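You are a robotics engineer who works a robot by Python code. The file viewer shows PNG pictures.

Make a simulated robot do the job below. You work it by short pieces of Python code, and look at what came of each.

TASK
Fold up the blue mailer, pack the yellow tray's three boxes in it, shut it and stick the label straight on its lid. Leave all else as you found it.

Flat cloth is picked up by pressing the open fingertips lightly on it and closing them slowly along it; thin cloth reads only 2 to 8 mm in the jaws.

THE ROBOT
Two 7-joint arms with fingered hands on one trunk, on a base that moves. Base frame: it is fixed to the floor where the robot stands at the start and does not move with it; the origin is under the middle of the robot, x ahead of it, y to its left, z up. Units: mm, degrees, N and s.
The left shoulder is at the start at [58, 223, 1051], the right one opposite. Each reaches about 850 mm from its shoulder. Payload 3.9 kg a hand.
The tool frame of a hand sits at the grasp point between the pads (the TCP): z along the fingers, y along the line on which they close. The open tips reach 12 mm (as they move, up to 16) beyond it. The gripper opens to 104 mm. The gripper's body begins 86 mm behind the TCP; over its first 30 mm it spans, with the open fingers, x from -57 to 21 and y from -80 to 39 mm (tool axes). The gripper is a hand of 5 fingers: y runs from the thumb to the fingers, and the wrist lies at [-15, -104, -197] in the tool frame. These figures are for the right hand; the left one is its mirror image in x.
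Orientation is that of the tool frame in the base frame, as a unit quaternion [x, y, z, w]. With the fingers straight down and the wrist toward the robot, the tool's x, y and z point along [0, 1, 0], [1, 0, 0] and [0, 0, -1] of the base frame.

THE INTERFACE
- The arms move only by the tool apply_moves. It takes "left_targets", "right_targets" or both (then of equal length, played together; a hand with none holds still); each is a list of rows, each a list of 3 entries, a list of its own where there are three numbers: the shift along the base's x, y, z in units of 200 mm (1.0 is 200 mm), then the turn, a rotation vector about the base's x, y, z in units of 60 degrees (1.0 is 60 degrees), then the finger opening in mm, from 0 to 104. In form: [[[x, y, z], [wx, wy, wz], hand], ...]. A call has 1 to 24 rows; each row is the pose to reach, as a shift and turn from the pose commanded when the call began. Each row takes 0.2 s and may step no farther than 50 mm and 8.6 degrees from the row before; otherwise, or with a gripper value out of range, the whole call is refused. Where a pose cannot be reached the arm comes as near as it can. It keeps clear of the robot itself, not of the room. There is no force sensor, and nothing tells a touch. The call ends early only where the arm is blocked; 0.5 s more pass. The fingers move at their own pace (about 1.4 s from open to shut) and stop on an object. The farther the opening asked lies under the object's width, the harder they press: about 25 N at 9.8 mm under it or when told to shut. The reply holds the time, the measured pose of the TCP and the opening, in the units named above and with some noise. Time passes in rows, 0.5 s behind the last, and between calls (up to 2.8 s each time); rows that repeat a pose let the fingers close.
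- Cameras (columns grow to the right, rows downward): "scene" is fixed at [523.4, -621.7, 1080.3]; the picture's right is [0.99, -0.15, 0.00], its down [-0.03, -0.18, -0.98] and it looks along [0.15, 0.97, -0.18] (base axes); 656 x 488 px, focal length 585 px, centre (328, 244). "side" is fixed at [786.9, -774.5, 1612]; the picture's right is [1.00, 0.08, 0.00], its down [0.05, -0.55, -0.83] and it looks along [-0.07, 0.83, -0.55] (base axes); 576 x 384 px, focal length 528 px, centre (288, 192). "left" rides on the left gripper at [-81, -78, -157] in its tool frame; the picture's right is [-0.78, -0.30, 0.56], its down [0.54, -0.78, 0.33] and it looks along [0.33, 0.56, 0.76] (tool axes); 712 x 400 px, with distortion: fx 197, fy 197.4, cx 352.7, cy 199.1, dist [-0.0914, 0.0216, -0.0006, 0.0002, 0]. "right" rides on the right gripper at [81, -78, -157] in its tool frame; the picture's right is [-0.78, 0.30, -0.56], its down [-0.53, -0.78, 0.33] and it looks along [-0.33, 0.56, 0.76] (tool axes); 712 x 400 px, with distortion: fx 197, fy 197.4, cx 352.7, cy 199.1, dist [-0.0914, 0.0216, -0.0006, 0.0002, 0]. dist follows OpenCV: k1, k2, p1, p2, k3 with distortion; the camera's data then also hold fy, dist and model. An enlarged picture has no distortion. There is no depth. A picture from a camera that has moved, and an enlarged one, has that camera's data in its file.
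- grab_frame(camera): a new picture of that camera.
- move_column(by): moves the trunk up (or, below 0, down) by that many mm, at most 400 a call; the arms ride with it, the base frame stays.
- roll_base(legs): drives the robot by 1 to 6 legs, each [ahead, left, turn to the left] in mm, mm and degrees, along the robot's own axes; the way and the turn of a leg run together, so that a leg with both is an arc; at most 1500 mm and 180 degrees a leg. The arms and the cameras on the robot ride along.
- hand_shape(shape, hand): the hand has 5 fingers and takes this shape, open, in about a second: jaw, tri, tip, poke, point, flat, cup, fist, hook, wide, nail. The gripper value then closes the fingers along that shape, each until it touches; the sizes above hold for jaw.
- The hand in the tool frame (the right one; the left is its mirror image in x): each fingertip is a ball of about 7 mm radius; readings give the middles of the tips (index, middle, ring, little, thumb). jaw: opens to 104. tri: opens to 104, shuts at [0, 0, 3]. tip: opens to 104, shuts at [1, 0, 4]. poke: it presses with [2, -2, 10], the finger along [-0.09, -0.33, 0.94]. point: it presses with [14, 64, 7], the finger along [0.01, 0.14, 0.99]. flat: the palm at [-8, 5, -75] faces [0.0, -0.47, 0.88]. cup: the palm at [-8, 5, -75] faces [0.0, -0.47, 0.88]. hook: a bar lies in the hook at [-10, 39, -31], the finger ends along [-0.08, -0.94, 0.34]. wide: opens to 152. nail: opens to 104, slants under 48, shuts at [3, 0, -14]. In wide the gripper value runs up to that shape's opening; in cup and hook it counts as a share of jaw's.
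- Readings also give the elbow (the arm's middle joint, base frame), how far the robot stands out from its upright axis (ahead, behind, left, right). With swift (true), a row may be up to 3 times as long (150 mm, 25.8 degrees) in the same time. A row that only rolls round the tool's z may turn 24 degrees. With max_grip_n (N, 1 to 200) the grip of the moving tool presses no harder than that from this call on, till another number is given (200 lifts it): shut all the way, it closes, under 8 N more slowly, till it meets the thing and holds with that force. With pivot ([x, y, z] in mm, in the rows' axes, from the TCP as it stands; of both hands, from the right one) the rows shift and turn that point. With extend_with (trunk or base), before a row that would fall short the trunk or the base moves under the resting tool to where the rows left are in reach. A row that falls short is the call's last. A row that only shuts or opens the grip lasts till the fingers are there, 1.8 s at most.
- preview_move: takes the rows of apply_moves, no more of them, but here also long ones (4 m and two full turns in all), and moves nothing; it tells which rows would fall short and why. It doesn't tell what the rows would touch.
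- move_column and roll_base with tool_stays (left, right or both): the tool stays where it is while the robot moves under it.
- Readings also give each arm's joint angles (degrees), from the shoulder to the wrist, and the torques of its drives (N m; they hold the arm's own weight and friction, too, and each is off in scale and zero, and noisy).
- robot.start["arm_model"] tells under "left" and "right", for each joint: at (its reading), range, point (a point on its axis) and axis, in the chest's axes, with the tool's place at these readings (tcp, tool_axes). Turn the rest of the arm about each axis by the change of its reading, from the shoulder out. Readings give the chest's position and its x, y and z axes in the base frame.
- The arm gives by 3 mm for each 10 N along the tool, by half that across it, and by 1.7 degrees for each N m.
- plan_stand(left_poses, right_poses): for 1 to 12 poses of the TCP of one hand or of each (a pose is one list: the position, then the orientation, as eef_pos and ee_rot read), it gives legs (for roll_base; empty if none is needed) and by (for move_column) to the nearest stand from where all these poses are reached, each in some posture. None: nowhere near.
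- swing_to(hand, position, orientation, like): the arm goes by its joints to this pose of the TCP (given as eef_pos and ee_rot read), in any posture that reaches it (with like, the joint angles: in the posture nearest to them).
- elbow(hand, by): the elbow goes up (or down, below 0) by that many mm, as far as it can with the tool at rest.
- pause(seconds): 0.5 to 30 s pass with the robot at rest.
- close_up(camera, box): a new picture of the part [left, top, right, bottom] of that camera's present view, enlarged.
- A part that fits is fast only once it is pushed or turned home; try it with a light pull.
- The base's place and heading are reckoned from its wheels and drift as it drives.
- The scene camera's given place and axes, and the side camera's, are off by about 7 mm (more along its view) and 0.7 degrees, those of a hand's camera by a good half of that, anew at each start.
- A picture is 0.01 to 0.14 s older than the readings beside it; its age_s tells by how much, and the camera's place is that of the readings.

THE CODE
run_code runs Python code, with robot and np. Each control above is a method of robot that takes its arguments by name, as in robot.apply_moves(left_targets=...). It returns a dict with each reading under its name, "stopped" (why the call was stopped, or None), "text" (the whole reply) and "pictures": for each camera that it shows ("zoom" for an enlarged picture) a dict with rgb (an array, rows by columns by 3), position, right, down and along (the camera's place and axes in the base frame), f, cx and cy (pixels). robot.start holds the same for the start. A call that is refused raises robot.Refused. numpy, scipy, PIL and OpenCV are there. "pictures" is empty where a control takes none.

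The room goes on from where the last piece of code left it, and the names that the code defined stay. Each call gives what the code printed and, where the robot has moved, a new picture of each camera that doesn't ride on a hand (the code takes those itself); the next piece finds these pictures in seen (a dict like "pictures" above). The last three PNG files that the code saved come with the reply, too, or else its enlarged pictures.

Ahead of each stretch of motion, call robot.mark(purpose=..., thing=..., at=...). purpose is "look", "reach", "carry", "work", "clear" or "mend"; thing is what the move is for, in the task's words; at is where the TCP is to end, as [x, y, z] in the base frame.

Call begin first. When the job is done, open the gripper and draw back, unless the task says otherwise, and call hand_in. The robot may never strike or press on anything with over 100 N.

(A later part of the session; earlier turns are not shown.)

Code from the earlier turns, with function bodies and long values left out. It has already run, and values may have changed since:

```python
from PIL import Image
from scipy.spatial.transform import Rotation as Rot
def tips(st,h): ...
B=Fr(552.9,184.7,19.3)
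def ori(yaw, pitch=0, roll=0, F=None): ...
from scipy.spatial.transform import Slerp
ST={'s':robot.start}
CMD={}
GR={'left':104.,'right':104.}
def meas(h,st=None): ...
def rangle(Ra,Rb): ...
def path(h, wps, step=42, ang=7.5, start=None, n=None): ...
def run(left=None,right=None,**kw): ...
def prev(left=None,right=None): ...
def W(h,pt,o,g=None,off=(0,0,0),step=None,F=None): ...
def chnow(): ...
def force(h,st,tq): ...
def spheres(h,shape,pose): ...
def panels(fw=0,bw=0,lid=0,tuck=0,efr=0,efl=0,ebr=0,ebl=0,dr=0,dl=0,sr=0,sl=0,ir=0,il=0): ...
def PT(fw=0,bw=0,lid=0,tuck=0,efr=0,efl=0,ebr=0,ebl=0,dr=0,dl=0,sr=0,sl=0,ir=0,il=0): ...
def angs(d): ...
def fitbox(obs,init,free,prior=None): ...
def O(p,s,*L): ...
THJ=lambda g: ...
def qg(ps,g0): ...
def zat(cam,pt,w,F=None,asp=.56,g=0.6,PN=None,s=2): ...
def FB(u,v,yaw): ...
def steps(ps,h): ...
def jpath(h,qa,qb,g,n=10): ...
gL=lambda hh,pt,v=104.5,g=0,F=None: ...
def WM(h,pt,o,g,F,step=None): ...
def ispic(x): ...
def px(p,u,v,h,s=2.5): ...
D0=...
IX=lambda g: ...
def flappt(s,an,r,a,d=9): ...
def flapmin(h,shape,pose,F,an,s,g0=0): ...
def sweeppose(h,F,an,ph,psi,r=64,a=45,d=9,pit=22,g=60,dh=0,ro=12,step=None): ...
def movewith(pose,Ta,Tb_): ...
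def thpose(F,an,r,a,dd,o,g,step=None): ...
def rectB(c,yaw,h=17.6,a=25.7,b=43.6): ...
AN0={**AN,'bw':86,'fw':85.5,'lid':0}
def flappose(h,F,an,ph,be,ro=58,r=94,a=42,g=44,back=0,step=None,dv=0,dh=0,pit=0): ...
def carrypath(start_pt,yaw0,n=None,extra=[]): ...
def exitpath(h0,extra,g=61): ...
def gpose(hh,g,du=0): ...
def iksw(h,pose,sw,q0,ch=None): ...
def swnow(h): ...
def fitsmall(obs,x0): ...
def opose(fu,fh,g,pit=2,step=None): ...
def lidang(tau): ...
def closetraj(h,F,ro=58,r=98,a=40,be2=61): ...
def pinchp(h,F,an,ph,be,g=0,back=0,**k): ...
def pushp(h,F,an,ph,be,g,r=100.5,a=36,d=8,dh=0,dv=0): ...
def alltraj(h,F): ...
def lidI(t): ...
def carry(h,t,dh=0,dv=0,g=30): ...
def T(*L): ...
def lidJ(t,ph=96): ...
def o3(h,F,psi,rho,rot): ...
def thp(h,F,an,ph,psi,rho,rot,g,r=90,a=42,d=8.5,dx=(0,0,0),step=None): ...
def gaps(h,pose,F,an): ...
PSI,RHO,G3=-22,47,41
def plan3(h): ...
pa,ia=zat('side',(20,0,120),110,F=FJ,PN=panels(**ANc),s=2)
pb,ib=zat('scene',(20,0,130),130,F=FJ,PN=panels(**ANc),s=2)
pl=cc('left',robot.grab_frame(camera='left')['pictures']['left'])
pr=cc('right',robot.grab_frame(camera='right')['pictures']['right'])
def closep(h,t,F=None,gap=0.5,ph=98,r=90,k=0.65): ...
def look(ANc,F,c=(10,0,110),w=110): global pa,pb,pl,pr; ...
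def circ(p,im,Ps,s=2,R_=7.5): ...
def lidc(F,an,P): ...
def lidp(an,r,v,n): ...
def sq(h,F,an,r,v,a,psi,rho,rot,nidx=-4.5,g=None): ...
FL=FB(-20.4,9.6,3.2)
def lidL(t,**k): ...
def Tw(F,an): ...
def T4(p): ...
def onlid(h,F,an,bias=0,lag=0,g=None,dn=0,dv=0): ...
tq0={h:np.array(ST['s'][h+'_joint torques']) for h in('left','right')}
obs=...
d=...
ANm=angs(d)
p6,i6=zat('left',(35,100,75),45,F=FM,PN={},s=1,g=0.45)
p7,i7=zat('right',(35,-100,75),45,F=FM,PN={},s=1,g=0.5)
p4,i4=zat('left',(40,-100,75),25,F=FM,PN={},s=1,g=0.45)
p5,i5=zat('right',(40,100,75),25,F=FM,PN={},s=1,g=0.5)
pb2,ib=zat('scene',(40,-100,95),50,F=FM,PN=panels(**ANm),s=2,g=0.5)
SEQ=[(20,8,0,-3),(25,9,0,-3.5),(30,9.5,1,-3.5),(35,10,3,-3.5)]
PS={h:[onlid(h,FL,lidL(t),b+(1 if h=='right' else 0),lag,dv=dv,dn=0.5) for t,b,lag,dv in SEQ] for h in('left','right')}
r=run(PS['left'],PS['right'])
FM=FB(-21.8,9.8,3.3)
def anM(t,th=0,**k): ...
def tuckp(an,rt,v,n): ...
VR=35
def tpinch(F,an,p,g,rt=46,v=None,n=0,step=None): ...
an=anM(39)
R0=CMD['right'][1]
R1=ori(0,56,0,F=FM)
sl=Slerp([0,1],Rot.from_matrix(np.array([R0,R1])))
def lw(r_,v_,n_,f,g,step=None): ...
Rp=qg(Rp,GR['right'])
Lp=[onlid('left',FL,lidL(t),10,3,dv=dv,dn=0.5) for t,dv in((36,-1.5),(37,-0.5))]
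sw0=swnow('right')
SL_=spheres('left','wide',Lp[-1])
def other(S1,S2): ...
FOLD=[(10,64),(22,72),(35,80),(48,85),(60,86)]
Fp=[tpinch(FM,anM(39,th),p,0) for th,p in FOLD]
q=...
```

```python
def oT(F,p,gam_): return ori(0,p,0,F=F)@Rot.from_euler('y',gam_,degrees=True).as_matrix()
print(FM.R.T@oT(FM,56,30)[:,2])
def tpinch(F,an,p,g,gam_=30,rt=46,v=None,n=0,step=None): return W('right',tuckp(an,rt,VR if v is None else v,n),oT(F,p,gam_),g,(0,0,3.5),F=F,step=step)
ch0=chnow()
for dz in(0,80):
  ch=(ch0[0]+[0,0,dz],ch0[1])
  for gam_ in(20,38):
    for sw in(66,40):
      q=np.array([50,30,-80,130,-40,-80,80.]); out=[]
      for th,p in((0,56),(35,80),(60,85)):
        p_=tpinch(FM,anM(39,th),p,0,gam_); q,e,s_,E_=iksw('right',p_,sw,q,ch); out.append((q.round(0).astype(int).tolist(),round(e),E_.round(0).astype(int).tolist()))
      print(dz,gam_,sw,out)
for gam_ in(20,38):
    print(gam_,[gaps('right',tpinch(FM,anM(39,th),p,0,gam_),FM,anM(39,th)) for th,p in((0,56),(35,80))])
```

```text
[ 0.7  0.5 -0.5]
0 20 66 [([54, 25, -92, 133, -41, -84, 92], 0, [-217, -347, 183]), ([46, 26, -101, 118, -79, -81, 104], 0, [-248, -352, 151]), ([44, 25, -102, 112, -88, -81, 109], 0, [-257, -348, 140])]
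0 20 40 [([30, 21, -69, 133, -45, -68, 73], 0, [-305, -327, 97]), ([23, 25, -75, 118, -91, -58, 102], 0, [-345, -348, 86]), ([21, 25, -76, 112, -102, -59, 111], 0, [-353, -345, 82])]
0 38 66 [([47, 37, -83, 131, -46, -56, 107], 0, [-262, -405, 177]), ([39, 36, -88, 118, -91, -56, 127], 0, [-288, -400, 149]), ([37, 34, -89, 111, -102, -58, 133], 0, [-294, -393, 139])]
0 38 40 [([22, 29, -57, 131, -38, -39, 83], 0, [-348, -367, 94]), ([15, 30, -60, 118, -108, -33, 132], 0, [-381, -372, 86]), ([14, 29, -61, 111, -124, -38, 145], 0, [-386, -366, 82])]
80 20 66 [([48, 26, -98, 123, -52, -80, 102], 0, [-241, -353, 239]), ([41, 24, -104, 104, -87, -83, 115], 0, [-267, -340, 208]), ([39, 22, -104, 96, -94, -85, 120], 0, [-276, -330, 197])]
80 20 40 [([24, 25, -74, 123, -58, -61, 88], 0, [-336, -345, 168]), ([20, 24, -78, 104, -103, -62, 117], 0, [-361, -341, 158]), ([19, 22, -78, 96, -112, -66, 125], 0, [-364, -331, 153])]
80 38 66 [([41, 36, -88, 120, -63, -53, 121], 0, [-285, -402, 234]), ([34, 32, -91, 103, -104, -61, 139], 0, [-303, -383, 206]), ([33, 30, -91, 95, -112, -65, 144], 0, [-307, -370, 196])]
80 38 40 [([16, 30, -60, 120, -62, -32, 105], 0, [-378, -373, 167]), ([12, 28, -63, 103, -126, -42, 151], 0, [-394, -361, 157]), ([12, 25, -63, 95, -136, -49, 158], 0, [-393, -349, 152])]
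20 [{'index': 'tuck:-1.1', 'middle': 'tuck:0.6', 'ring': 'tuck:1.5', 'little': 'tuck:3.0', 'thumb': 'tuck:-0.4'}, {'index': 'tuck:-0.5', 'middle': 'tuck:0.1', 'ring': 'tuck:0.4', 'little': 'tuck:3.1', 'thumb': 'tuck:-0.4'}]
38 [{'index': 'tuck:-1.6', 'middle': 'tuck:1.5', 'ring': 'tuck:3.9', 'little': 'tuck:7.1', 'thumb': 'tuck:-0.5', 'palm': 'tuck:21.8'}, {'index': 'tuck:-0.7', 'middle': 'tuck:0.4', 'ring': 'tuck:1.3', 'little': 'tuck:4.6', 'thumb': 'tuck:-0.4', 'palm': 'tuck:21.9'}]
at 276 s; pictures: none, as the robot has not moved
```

```python
GAM=28; VR=30
R1=oT(FM,56,GAM); sl=Slerp([0,1],Rot.from_matrix(np.array([R0,R1]))); print('turn',rangle(R0,R1))
Rp=path('right',[lw(72,-110,-3,0.0,30,16),lw(135,-112,-4,0.12,44),lw(176,-70,-3,0.35,44),lw(180,-15,-1,0.75,40),tpinch(FM,an,56,30,GAM,step=28)])
Rp=qg(Rp,GR['right']); print(len(Rp),steps(Rp,'right'))
Fp=[tpinch(FM,anM(39,th),p,0,GAM) for th,p in FOLD]
q=np.array(ST['s']['right_joint angles'])
for i,p_ in enumerate(Rp+Fp):
    a_=an if i<len(Rp) else anM(39,FOLD[i-len(Rp)][0])
    q,e,sw,E_=iksw('right',p_,sw0,q)
    print(i,p_[2],q.round(0),round(e,1),E_.round(0),FM.l(p_[0]).round(0),gaps('right',p_,FM,a_),other(spheres('right','jaw',p_),SL_))
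prev(None,Rp+Fp)
```

```text
turn 45.50954435597125
9 (np.float64(45.38742740419606), np.float64(7.027163894648144))
0 24.7 [ 40.  49. -48. 102. 107. -33. -42.] 0.0 [-308. -463.  200.] [  23. -107.  123.] {'index': 'lid:4.3', 'middle': 'lid:14.0', 'thumb': 'dustr:12.8'} 147
1 33.7 [ 38.  51. -45. 106. 105. -32. -38.] 0.0 [-319. -472.  203.] [  15. -113.  139.] {'index': 'lid:11.0', 'middle': 'lid:20.8', 'thumb': 'dustr:21.3'} 153
2 42.4 [ 34.  55. -39. 117.  95. -30. -24.] 0.0 [-342. -488.  210.] [ -14. -114.  174.] {'index': 'tuck:15.4', 'middle': 'lid:24.8', 'thumb': 'dustr:24.6'} 161
3 42.4 [ 31.  57. -38. 127.  69. -25.   3.] 0.0 [-354. -493.  210.] [-37. -95. 201.] {'index': 'tuck:16.8', 'thumb': 'tuck:17.3'} 157
4 42.4 [ 33.  55. -45. 134.  29. -25.  42.] 0.0 [-344. -485.  205.] [-47. -65. 210.] {'index': 'tuck:17.1', 'middle': 'tuck:24.5', 'thumb': 'tuck:15.2'} 139
5 42.4 [ 36.  52. -55. 137.  -2. -32.  68.] 0.0 [-330. -474.  197.] [-49. -44. 211.] {'index': 'tuck:17.3', 'middle': 'tuck:23.5', 'thumb': 'tuck:17.6'} 126
6 42.4 [ 41.  48. -66. 138. -22. -44.  84.] 0.0 [-306. -455.  191.] [-50. -23. 211.] {'index': 'tuck:18.2', 'middle': 'tuck:23.2', 'thumb': 'tuck:18.5'} 113
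7 35.8 [ 47.  41. -78. 137. -34. -57.  93.] 0.0 [-273. -425.  187.] [-50.   1. 211.] {'index': 'tuck:15.8', 'middle': 'tuck:19.4', 'ring': 'tuck:22.6', 'little': 'tuck:23.5', 'thumb': 'tuck:15.8'} 97
8 30.0 [ 51.  32. -88. 133. -42. -72.  98.] 0.0 [-238. -382.  182.] [-49.  28. 207.] {'index': 'tuck:12.6', 'middle': 'tuck:15.0', 'ring': 'tuck:16.5', 'little': 'tuck:14.7', 'thumb': 'tuck:13.9'} 76
9 0 [ 49.  32. -92. 130. -57. -70. 103.] 0.0 [-249. -384.  172.] [-55.  28. 202.] {'index': 'tuck:-1.1', 'middle': 'tuck:0.9', 'ring': 'tuck:2.3', 'little': 'tuck:4.7', 'thumb': 'tuck:-0.4'} 80
10 0 [ 46.  32. -94. 125. -71. -69. 108.] 0.0 [-259. -385.  162.] [-61.  28. 193.] {'index': 'tuck:-0.9', 'middle': 'tuck:0.7', 'ring': 'tuck:1.7', 'little': 'tuck:4.3', 'thumb': 'tuck:-0.4'} 83
11 0 [ 43.  32. -96. 119. -84. -69. 113.] 0.0 [-268. -382.  152.] [-65.  28. 183.] {'index': 'tuck:-0.6', 'middle': 'tuck:0.3', 'ring': 'tuck:0.8', 'little': 'tuck:3.8', 'thumb': 'tuck:-0.4'} 86
12 0 [ 42.  31. -96. 114. -92. -70. 118.] 0.0 [-274. -378.  144.] [-66.  28. 173.] {'index': 'tuck:-0.2', 'middle': 'tuck:-0.5', 'ring': 'tuck:-0.7', 'little': 'tuck:2.8', 'thumb': 'tuck:-0.6'} 87
13 0 [ 41.  31. -96. 112. -95. -71. 120.] 0.0 [-277. -376.  140.] [-66.  28. 163.] {'index': 'tuck:-0.0', 'middle': 'tuck:-1.8', 'ring': 'tuck:-3.0', 'little': 'tuck:1.0', 'thumb': 'tuck:-1.0'} 87
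rows 14 every row is in reach
right fingertips at the last pose, as now bent (base frame): [[456.0, 194.0, 999.0], [469.0, 183.0, 998.0], [479.0, 170.0, 993.0], [483.0, 150.0, 995.0], [460.0, 187.0, 968.0]]
at 276 s; pictures: scene, side
```

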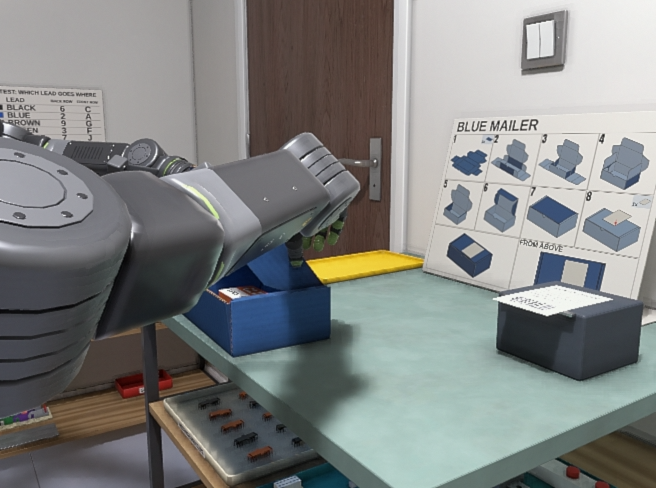

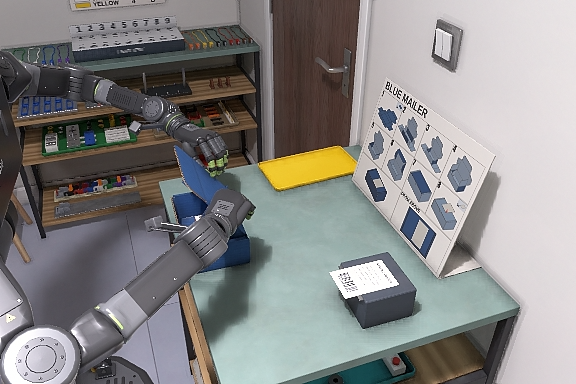

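```python
robot.mark(purpose='reach',thing='blue mailer tuck',at=Rp[-1][0].tolist())
r=run(Lp+[Lp[-1]],Rp[:3])
print([lidc(FM,anM(39),x).round(1) for x in tips(r,'left')[[0,1,4]]],r['left_fingertips'],force('left',r,tq0['left']))
look(anM(39),FM,c=(0,0,110))
```

```text
rows 3
left tcp [ -3.7 104.5 116.3] err [-0.1  1.2 -0.6] rot [-0.3  0.1 -0.1] grip 16.2 q [41, 57, -57, 110, 102, -17, -34] elb [-321.  489.  229.]
right tcp [ -30.4 -105.8  175. ] err [-1.2 -0.8  1.1] rot [0.  0.1 0.1] grip 40.5 q [40, 60, -49, 117, 101, -24, -27] elb [-338. -501.  242.]
[array([66.1, 78. , -5.1]), array([ 55.3,  87.9, -14.1]), array([ 56.9, 102.1,  14.4])] [[-6.2, 15.8, 3.9], [11.0, 14.4, 3.8], [26.2, 15.1, 0.9], [43.3, 17.7, -12.3], [0.6, -15.8, 3.2]] [ 3.1 -4.  -0.8]
at 277 s; pictures: scene, side, a.png, b.png, c.png
```

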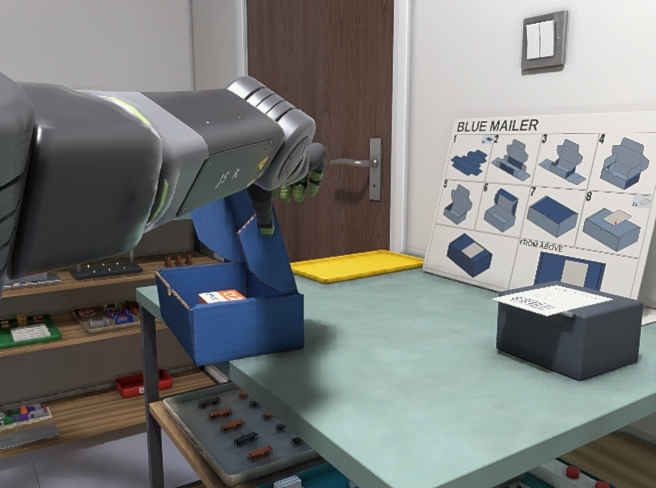

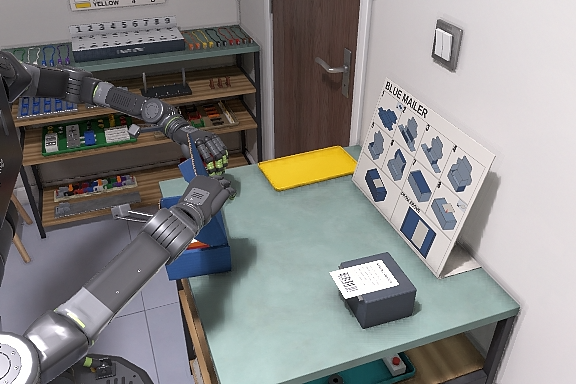

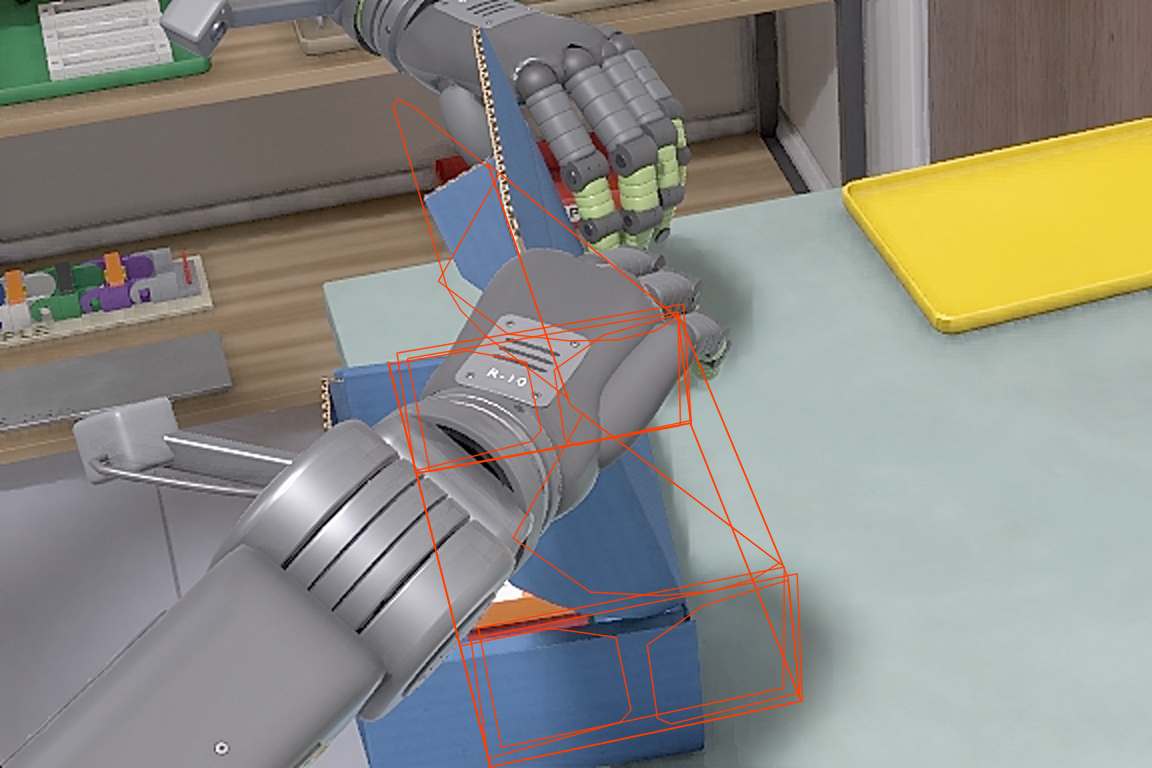

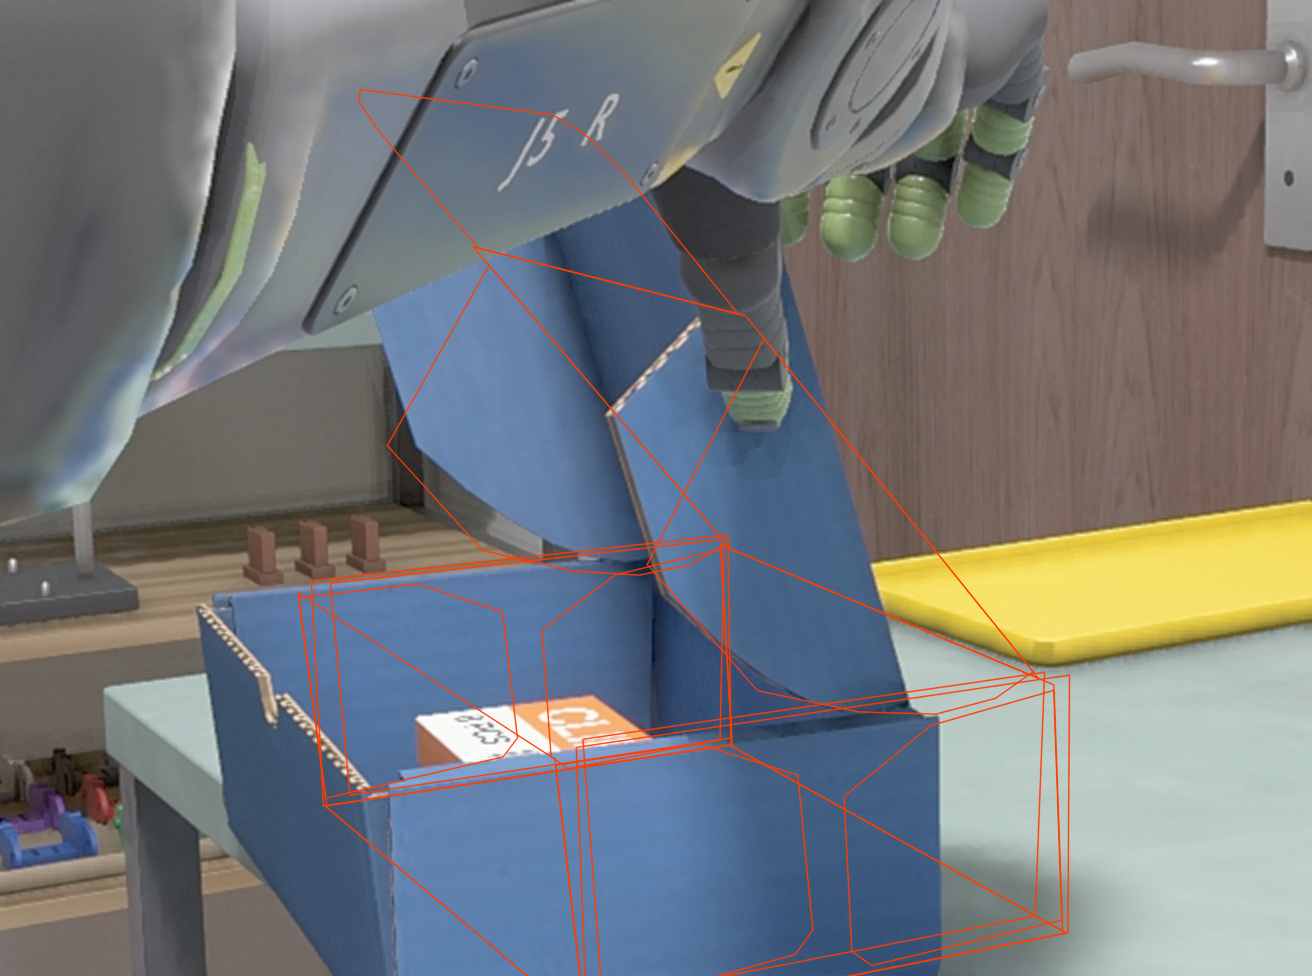

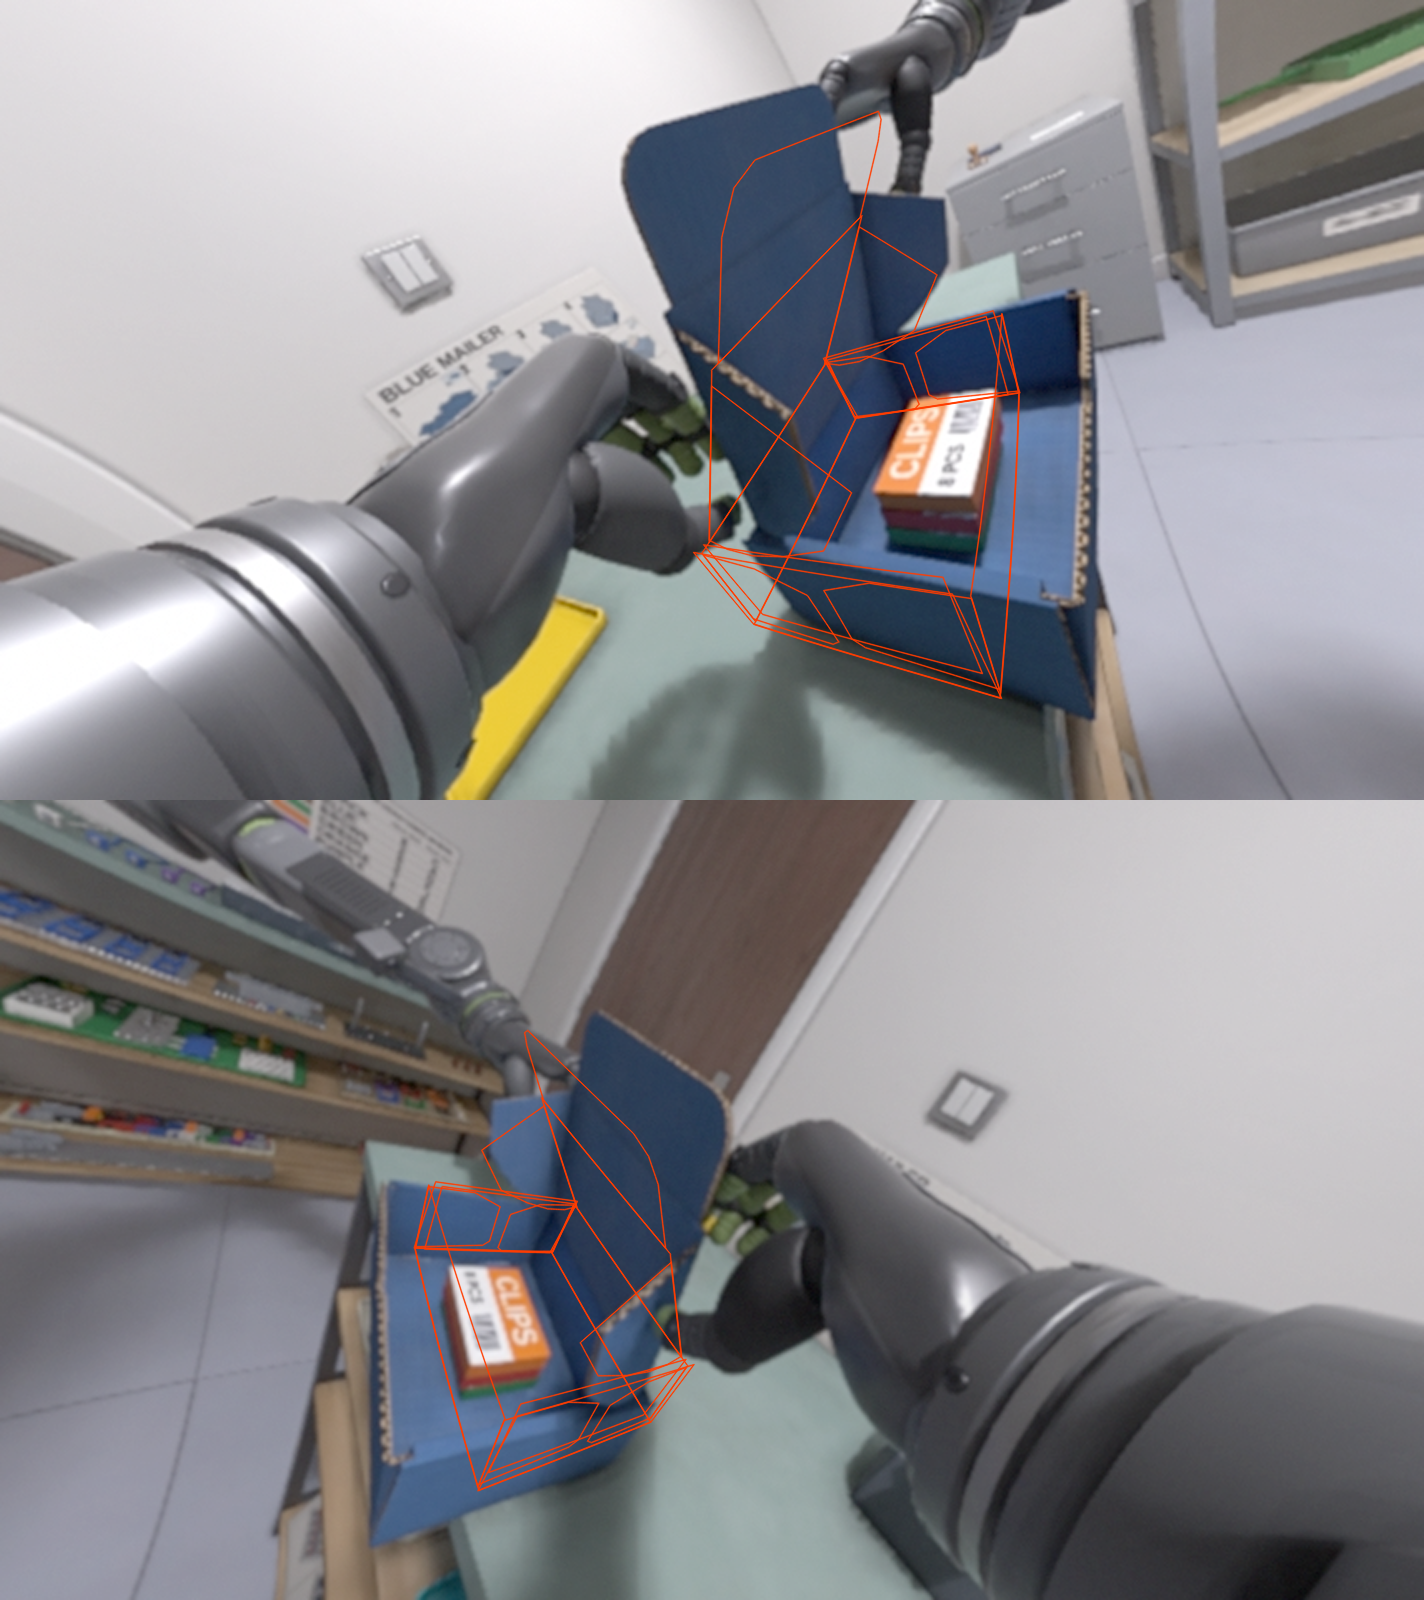

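```python
obs=O(pa,2,(424,199,'dustl',(237,156,1.5)),(703,749,'floor',(67.5,-108.5,0)),(696,621,'outr',(68,-177.5,0.5)),(325,378,'front',(-134.5,105.5,1.5)),(512,581,'dustr',(192,-156,1.5)))+\
O(pb,2,(610,413,'dustr',(237,-156,1.5)),(663,594,'dustr',(192,-156,1.5)),(415,443,'dustl',(192,156,1.5)),(370,795,'front',(-134.5,-105.5,1.5)),(199,606,'front',(-134.5,105.5,1.5)),(228,821,'floor',(-67,105.5,0)),(938,717,'outr',(68,-177.5,0.5)))+\
O(pr,2,(493,1100-800,'dustl',(237,156,1.5)),(383,1186-800,'front',(-134.5,105.5,1.5)),(388,1462-800,'front',(-134.5,-105.5,1.5)),(597,1332-800,'dustr',(237,-156,1.5)),(372,1540-800,'floor',(-67,-108,0)))+\
O(pl,2,(945,200,'dustr',(237,-156,1.5)),(947,265,'dustr',(192,-156,1.5)),(666,314,'lid',(264.5,97.5,1.5)),(1078,598,'front',(-134.5,105.5,1.5)),(1084,291,'front',(-134.5,-105.5,1.5)),(788,416,'dustl',(237,156,1.5)),(1093,717,'floor',(-67,108,0)))
d=fitbox(obs,{**D0,'u':-55,'v':0,'yaw':-3,'dl':80,'dr':80,'fw':85.5,'bw':88,'lid':18},['u','v','yaw','bw','lid','fw','dl','dr'])
FN=FB(d['u'],d['v'],d['yaw']); ANn=angs(d)
for h in('left','right'): print(h,[lidc(FN,ANn,x).round(1) for x in tips(ST['s'],h)],gaps(h,(*meas(h),GR[h]),FN,ANn))
for c in((-67,108),(-67,-108),(67,108),(67,-108),(0,0)):
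    b=B.l(FN.w([*c,0])); print(c,b.round(0),'inside table edge by',round(b[0]+101+0.094*b[1]))
look(ANn,FN,c=(0,0,110))
```

```text
{'u': -59.4, 'v': -1.9, 'yaw': -1.0, 'bw': 90.7, 'lid': 15.8, 'fw': 85.4, 'dl': 71.5, 'dr': 73.7} res [1.  0.5 1.5 0.9 0.7 1.7 1.2 2.4 1.1 0.2 2.9 1.6 2.2 3.6 4.  4.  2.7 1.7 2.2 1.1 2.  2.7 0.2 2.9]
left [array([54.5, 92.1, -7.8]), array([ 48.3, 103. , -19.6]), array([ 45.9, 113.1, -31.2]), array([ 52.3, 128.7, -44.9]), array([ 39.1, 115.4,   8.4])] {'index': 'lid:-0.5', 'middle': 'lid:12.6', 'thumb': 'dustl:6.0'}
right [array([123.7, -80.2, -10. ]), array([117.3, -89.1, -23.3]), array([114.2, -99.5, -34.9]), array([ 118.7, -114.3,  -48. ]), array([  95.7, -119.7,   23.1])] {'index': 'lid:1.3', 'middle': 'lid:14.4', 'thumb': 'dustr:7.2'}
(-67, 108) [-125.  107.    0.] inside table edge by -13
(-67, -108) [-128. -109.    0.] inside table edge by -37
(67, 108) [  9. 105.   0.] inside table edge by 120
(67, -108) [   6. -111.    0.] inside table edge by 96
(0, 0) [-59.  -2.   0.] inside table edge by 41
at 277 s; pictures: a.png, b.png, c.png
```

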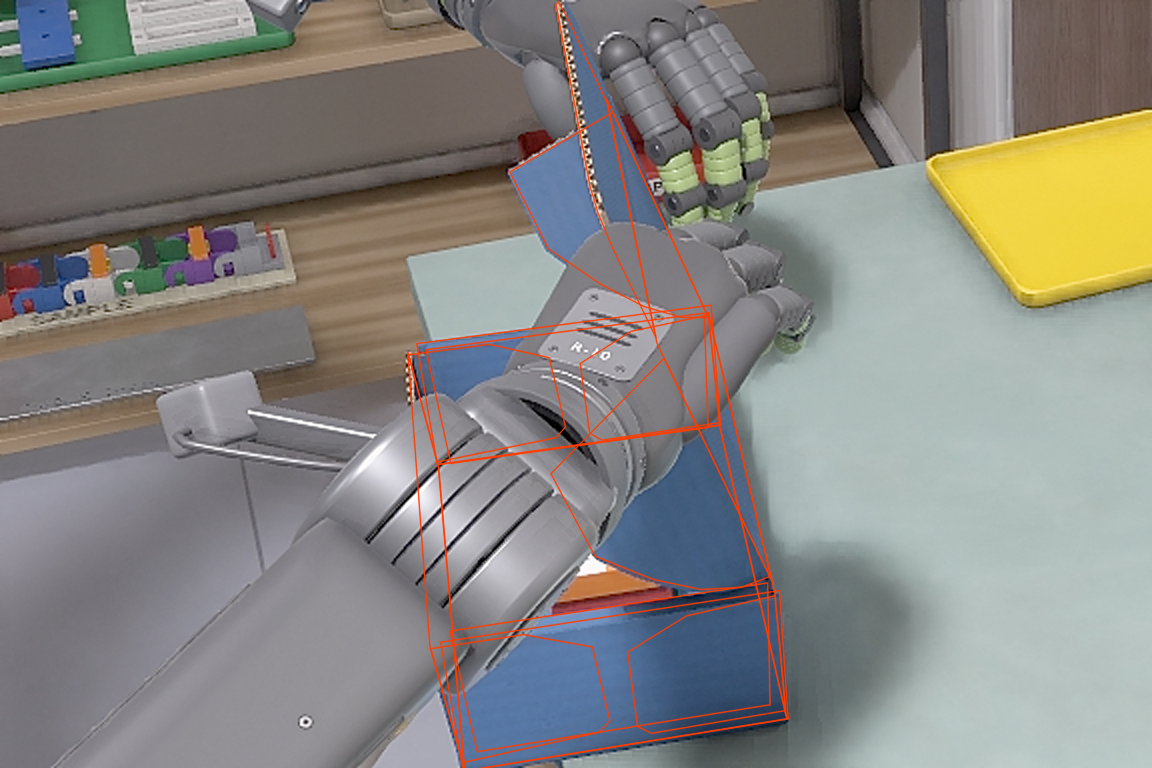

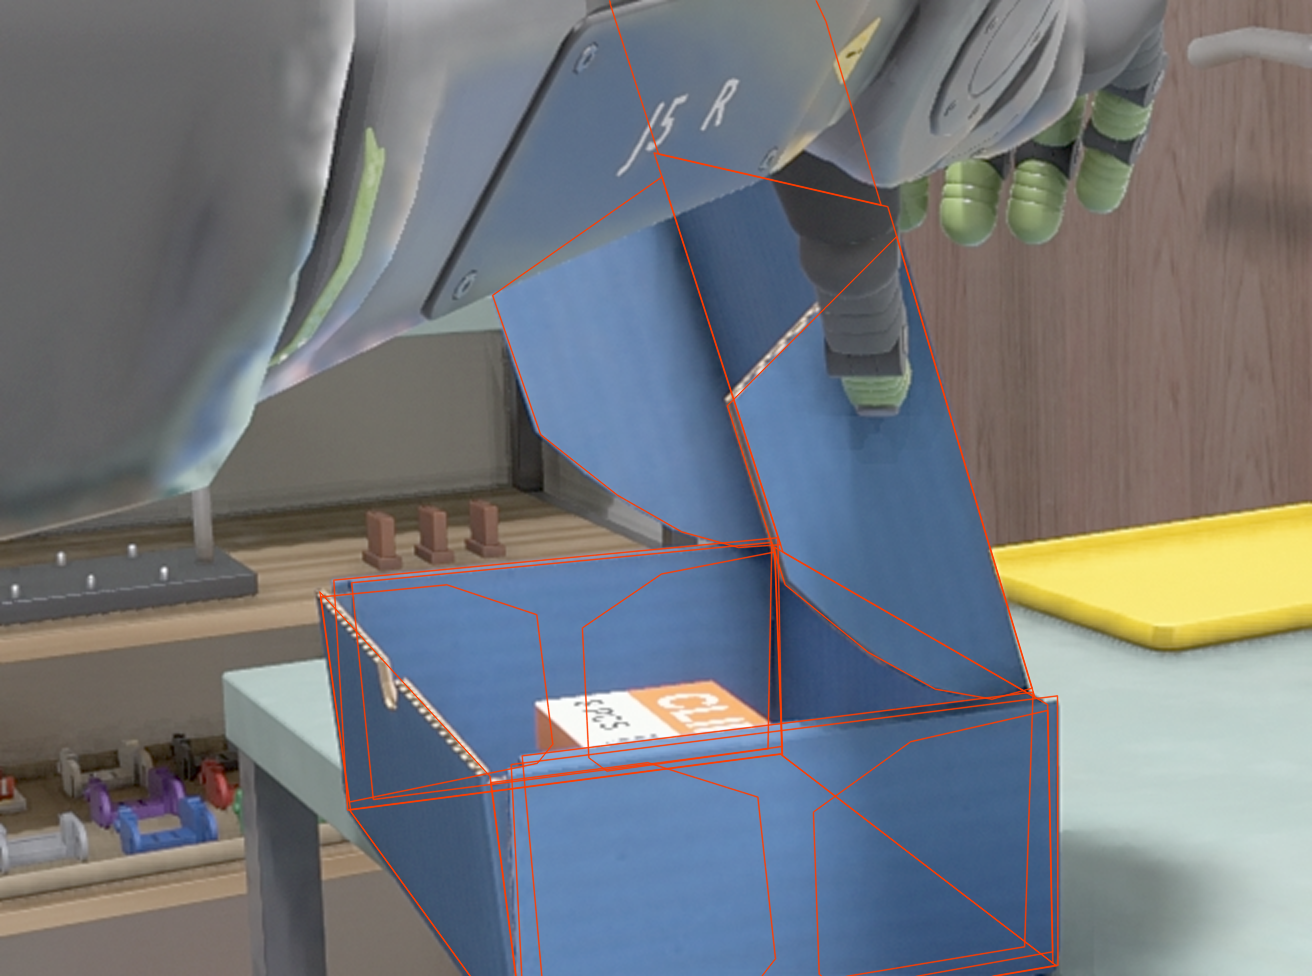

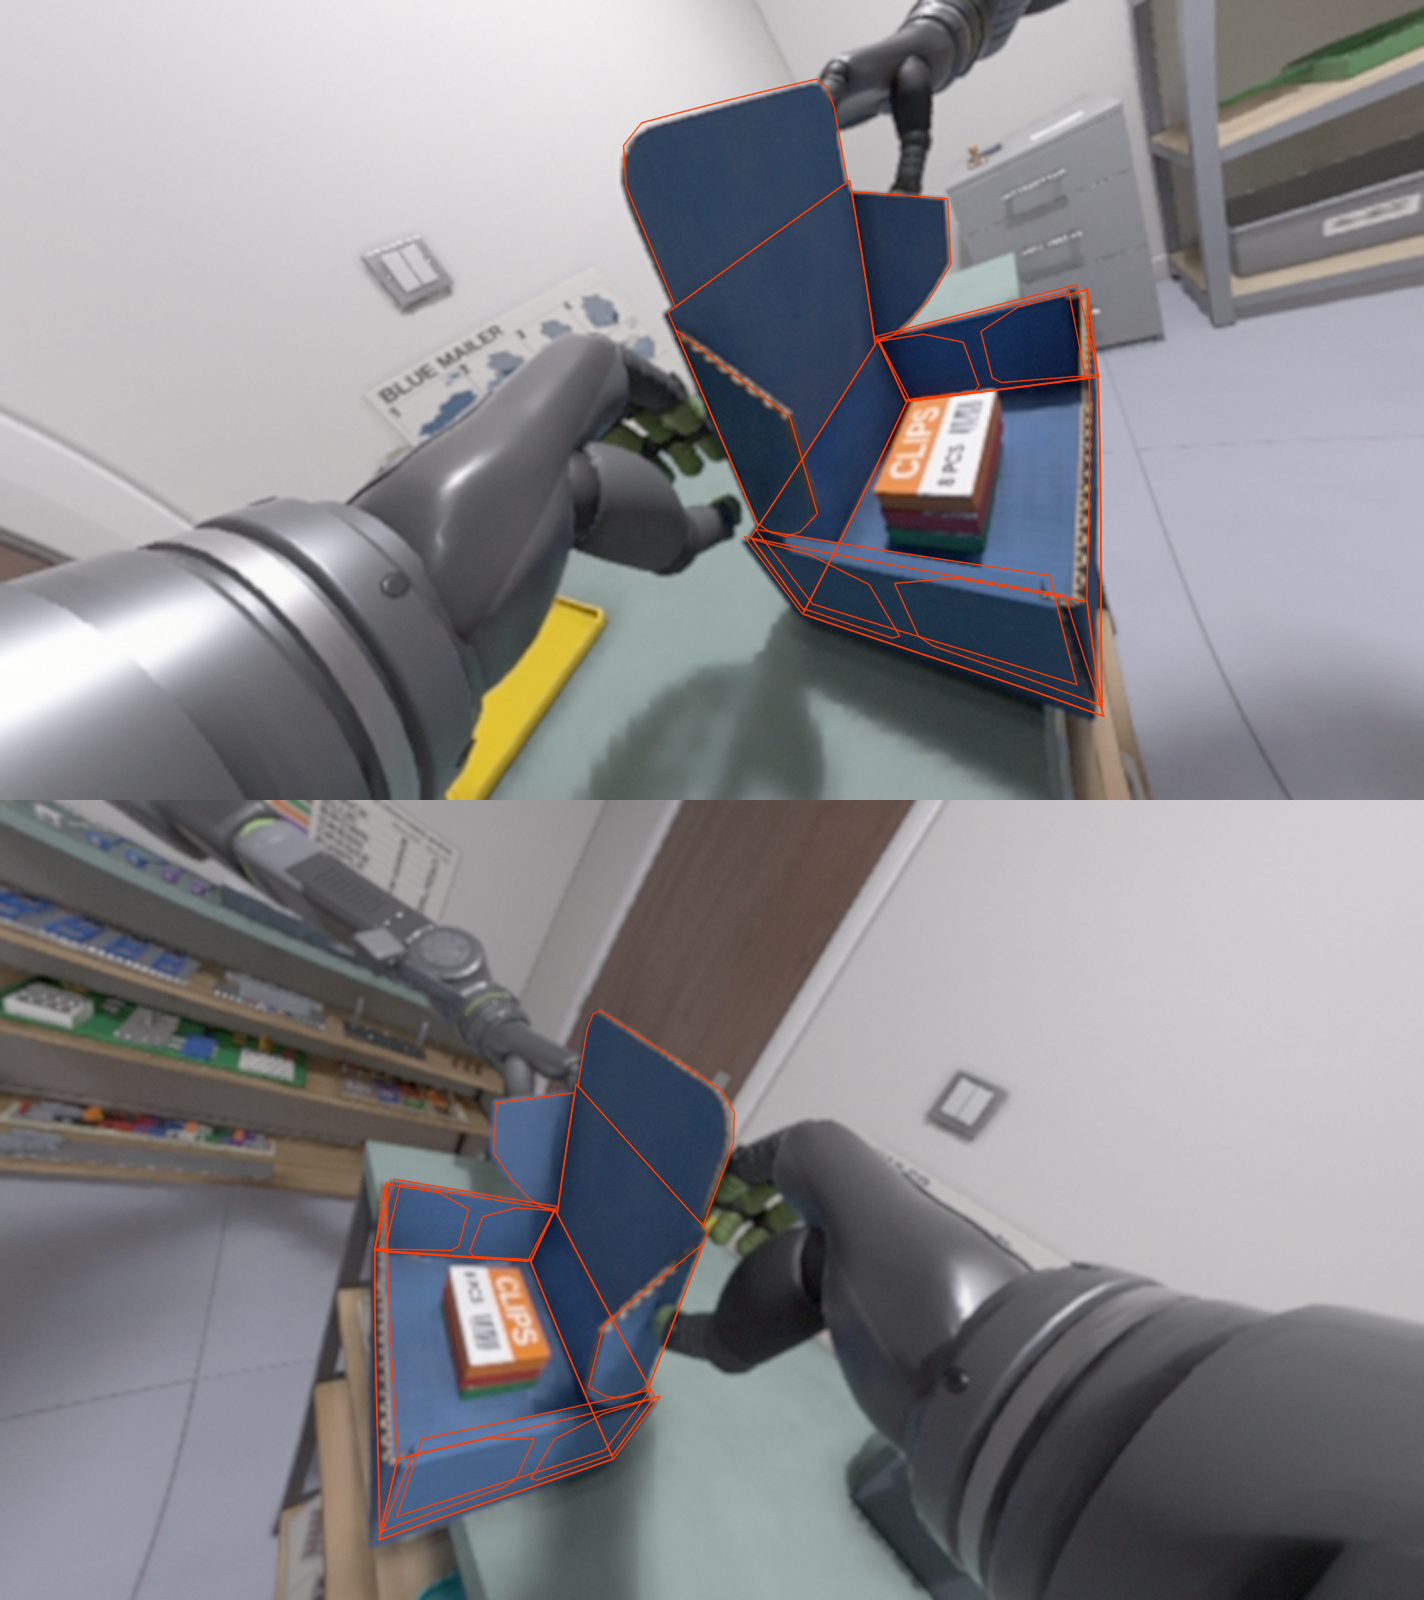

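```python
ANn={**ANn,'dl':72,'dr':73}
def cor(h,F,an,r,v,a,rot,g,psi=-40,step=None):
    s=1 if h=='left' else -1
    return W(h,lidp(an,r,s*v,a),o3(h,F,psi,RHO,rot),g,THJ(g),F=F,step=step)
Lp=path('left',[cor('left',FN,ANn,52,118,8,47,22,step=12),cor('left',FN,ANn,90,117,12,38,26,step=16)],n=5)
Rp=path('right',[cor('right',FN,ANn,93,119,16,43,33,step=6),cor('right',FN,ANn,90,117,12,38,26,step=6)],n=5)
Lp=qg(Lp,GR['left']);Rp=qg(Rp,GR['right'])
for h,ps in(('left',Lp),('right',Rp)):
    print(h,steps(ps,h))
    for p_ in ps:
        S=spheres(h,'jaw',p_); print(p_[2],[lidc(FN,ANn,S[k][-1,:3]).round(0) for k in('thumb','index')],gaps(h,p_,FN,ANn))
prev(Lp,Rp)
```

```text
left (np.float64(12.048265166557055), np.float64(4.3361386961504875))
19.8 [array([ 48., 117.,   8.]), array([ 63.,  90., -11.])] {'index': 'lid:2.6', 'middle': 'lid:15.3', 'thumb': 'dustl:7.5'}
19.8 [array([ 57., 117.,   7.]), array([ 71.,  90., -13.])] {'index': 'lid:4.0', 'middle': 'lid:16.6', 'thumb': 'dustl:8.2'}
23.7 [array([ 66., 118.,   8.]), array([ 81.,  88., -14.])] {'index': 'lid:5.9', 'middle': 'lid:18.2', 'thumb': 'dustl:8.7'}
23.7 [array([ 78., 117.,   9.]), array([ 92.,  88., -14.])] {'index': 'lid:5.5', 'middle': 'lid:17.3', 'thumb': 'dustl:7.6'}
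23.7 [array([ 90., 116.,  11.]), array([103.,  87., -13.])] {'index': 'lid:4.1', 'middle': 'lid:15.6', 'thumb': 'dustl:5.9'}
right (np.float64(2.9425120250565566), np.float64(2.8800175711615217))
39.2 [array([  95., -120.,   20.]), array([119., -81., -12.])] {'index': 'lid:3.1', 'middle': 'lid:16.0', 'thumb': 'dustr:6.9'}
36.0 [array([  94., -119.,   18.]), array([115., -82., -12.])] {'index': 'lid:3.9', 'middle': 'lid:16.4', 'thumb': 'dustr:7.3'}
32.8 [array([  93., -119.,   16.]), array([111., -84., -13.])] {'index': 'lid:4.5', 'middle': 'lid:16.7', 'thumb': 'dustr:7.4'}
29.4 [array([  92., -118.,   14.]), array([107., -85., -13.])] {'index': 'lid:4.8', 'middle': 'lid:16.7', 'thumb': 'dustr:7.1'}
26.0 [array([  90., -117.,   12.]), array([103., -86., -13.])] {'index': 'lid:4.9', 'middle': 'lid:16.4', 'thumb': 'dustr:6.6'}
rows 5 every row is in reach
left fingertips at the last pose, as now bent (base frame): [[514.0, 264.0, 989.0], [524.0, 276.0, 984.0], [532.0, 290.0, 982.0], [541.0, 308.0, 988.0], [493.0, 282.0, 973.0]]
right fingertips at the last pose, as now bent (base frame): [[574.0, 103.0, 997.0], [590.0, 98.0, 991.0], [605.0, 92.0, 989.0], [622.0, 83.0, 995.0], [559.0, 54.0, 968.0]]
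at 277 s; pictures: scene, side
```

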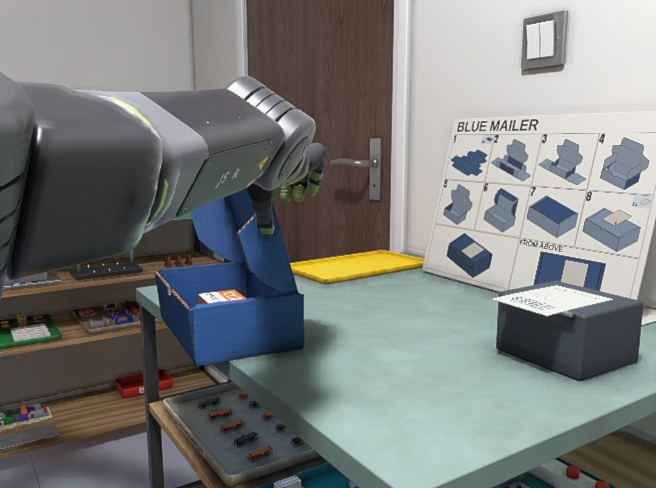

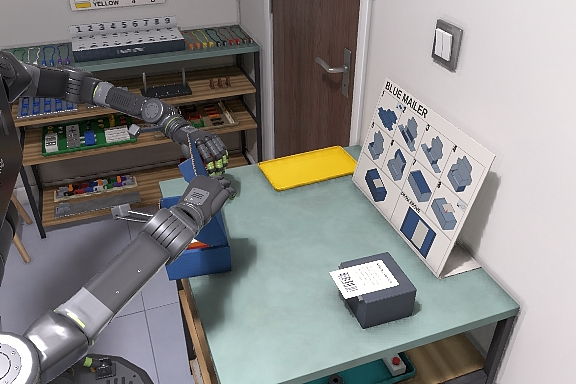

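```python
Lp=[(p[0],p[1],21 if i<2 else 26) for i,p in enumerate(Lp)]
robot.mark(purpose='mend',thing='blue mailer',at=Rp[-1][0].tolist())
r=run(Lp,Rp)
for h in('left','right'): print(h,[lidc(FN,ANn,x).round(1) for x in tips(r,h)[[0,4]]])
look(ANn,FN,c=(0,0,110))
```

```text
rows 5
left tcp [-14.6 102.7 164.7] err [1.3 0.7 1.2] rot [-0.1  0.   0.4] grip 26.1 q [52, 58, -57, 109, 106, -33, -19] elb [-299.  489.  255.]
right tcp [ -20.3 -109.6  167.4] err [-0.8 -2.3  3.9] rot [-0.2  0.2  0.2] grip 28.7 q [48, 57, -52, 111, 101, -35, -15] elb [-313. -490.  244.]
left [array([104.2,  87. , -14.9]), array([ 90. , 117.5,  11.2])]
right [array([106.9, -88.5, -12.9]), array([  94.3, -116.8,    9.3])]
at 279 s; pictures: scene, side, a.png, b.png, c.png
```

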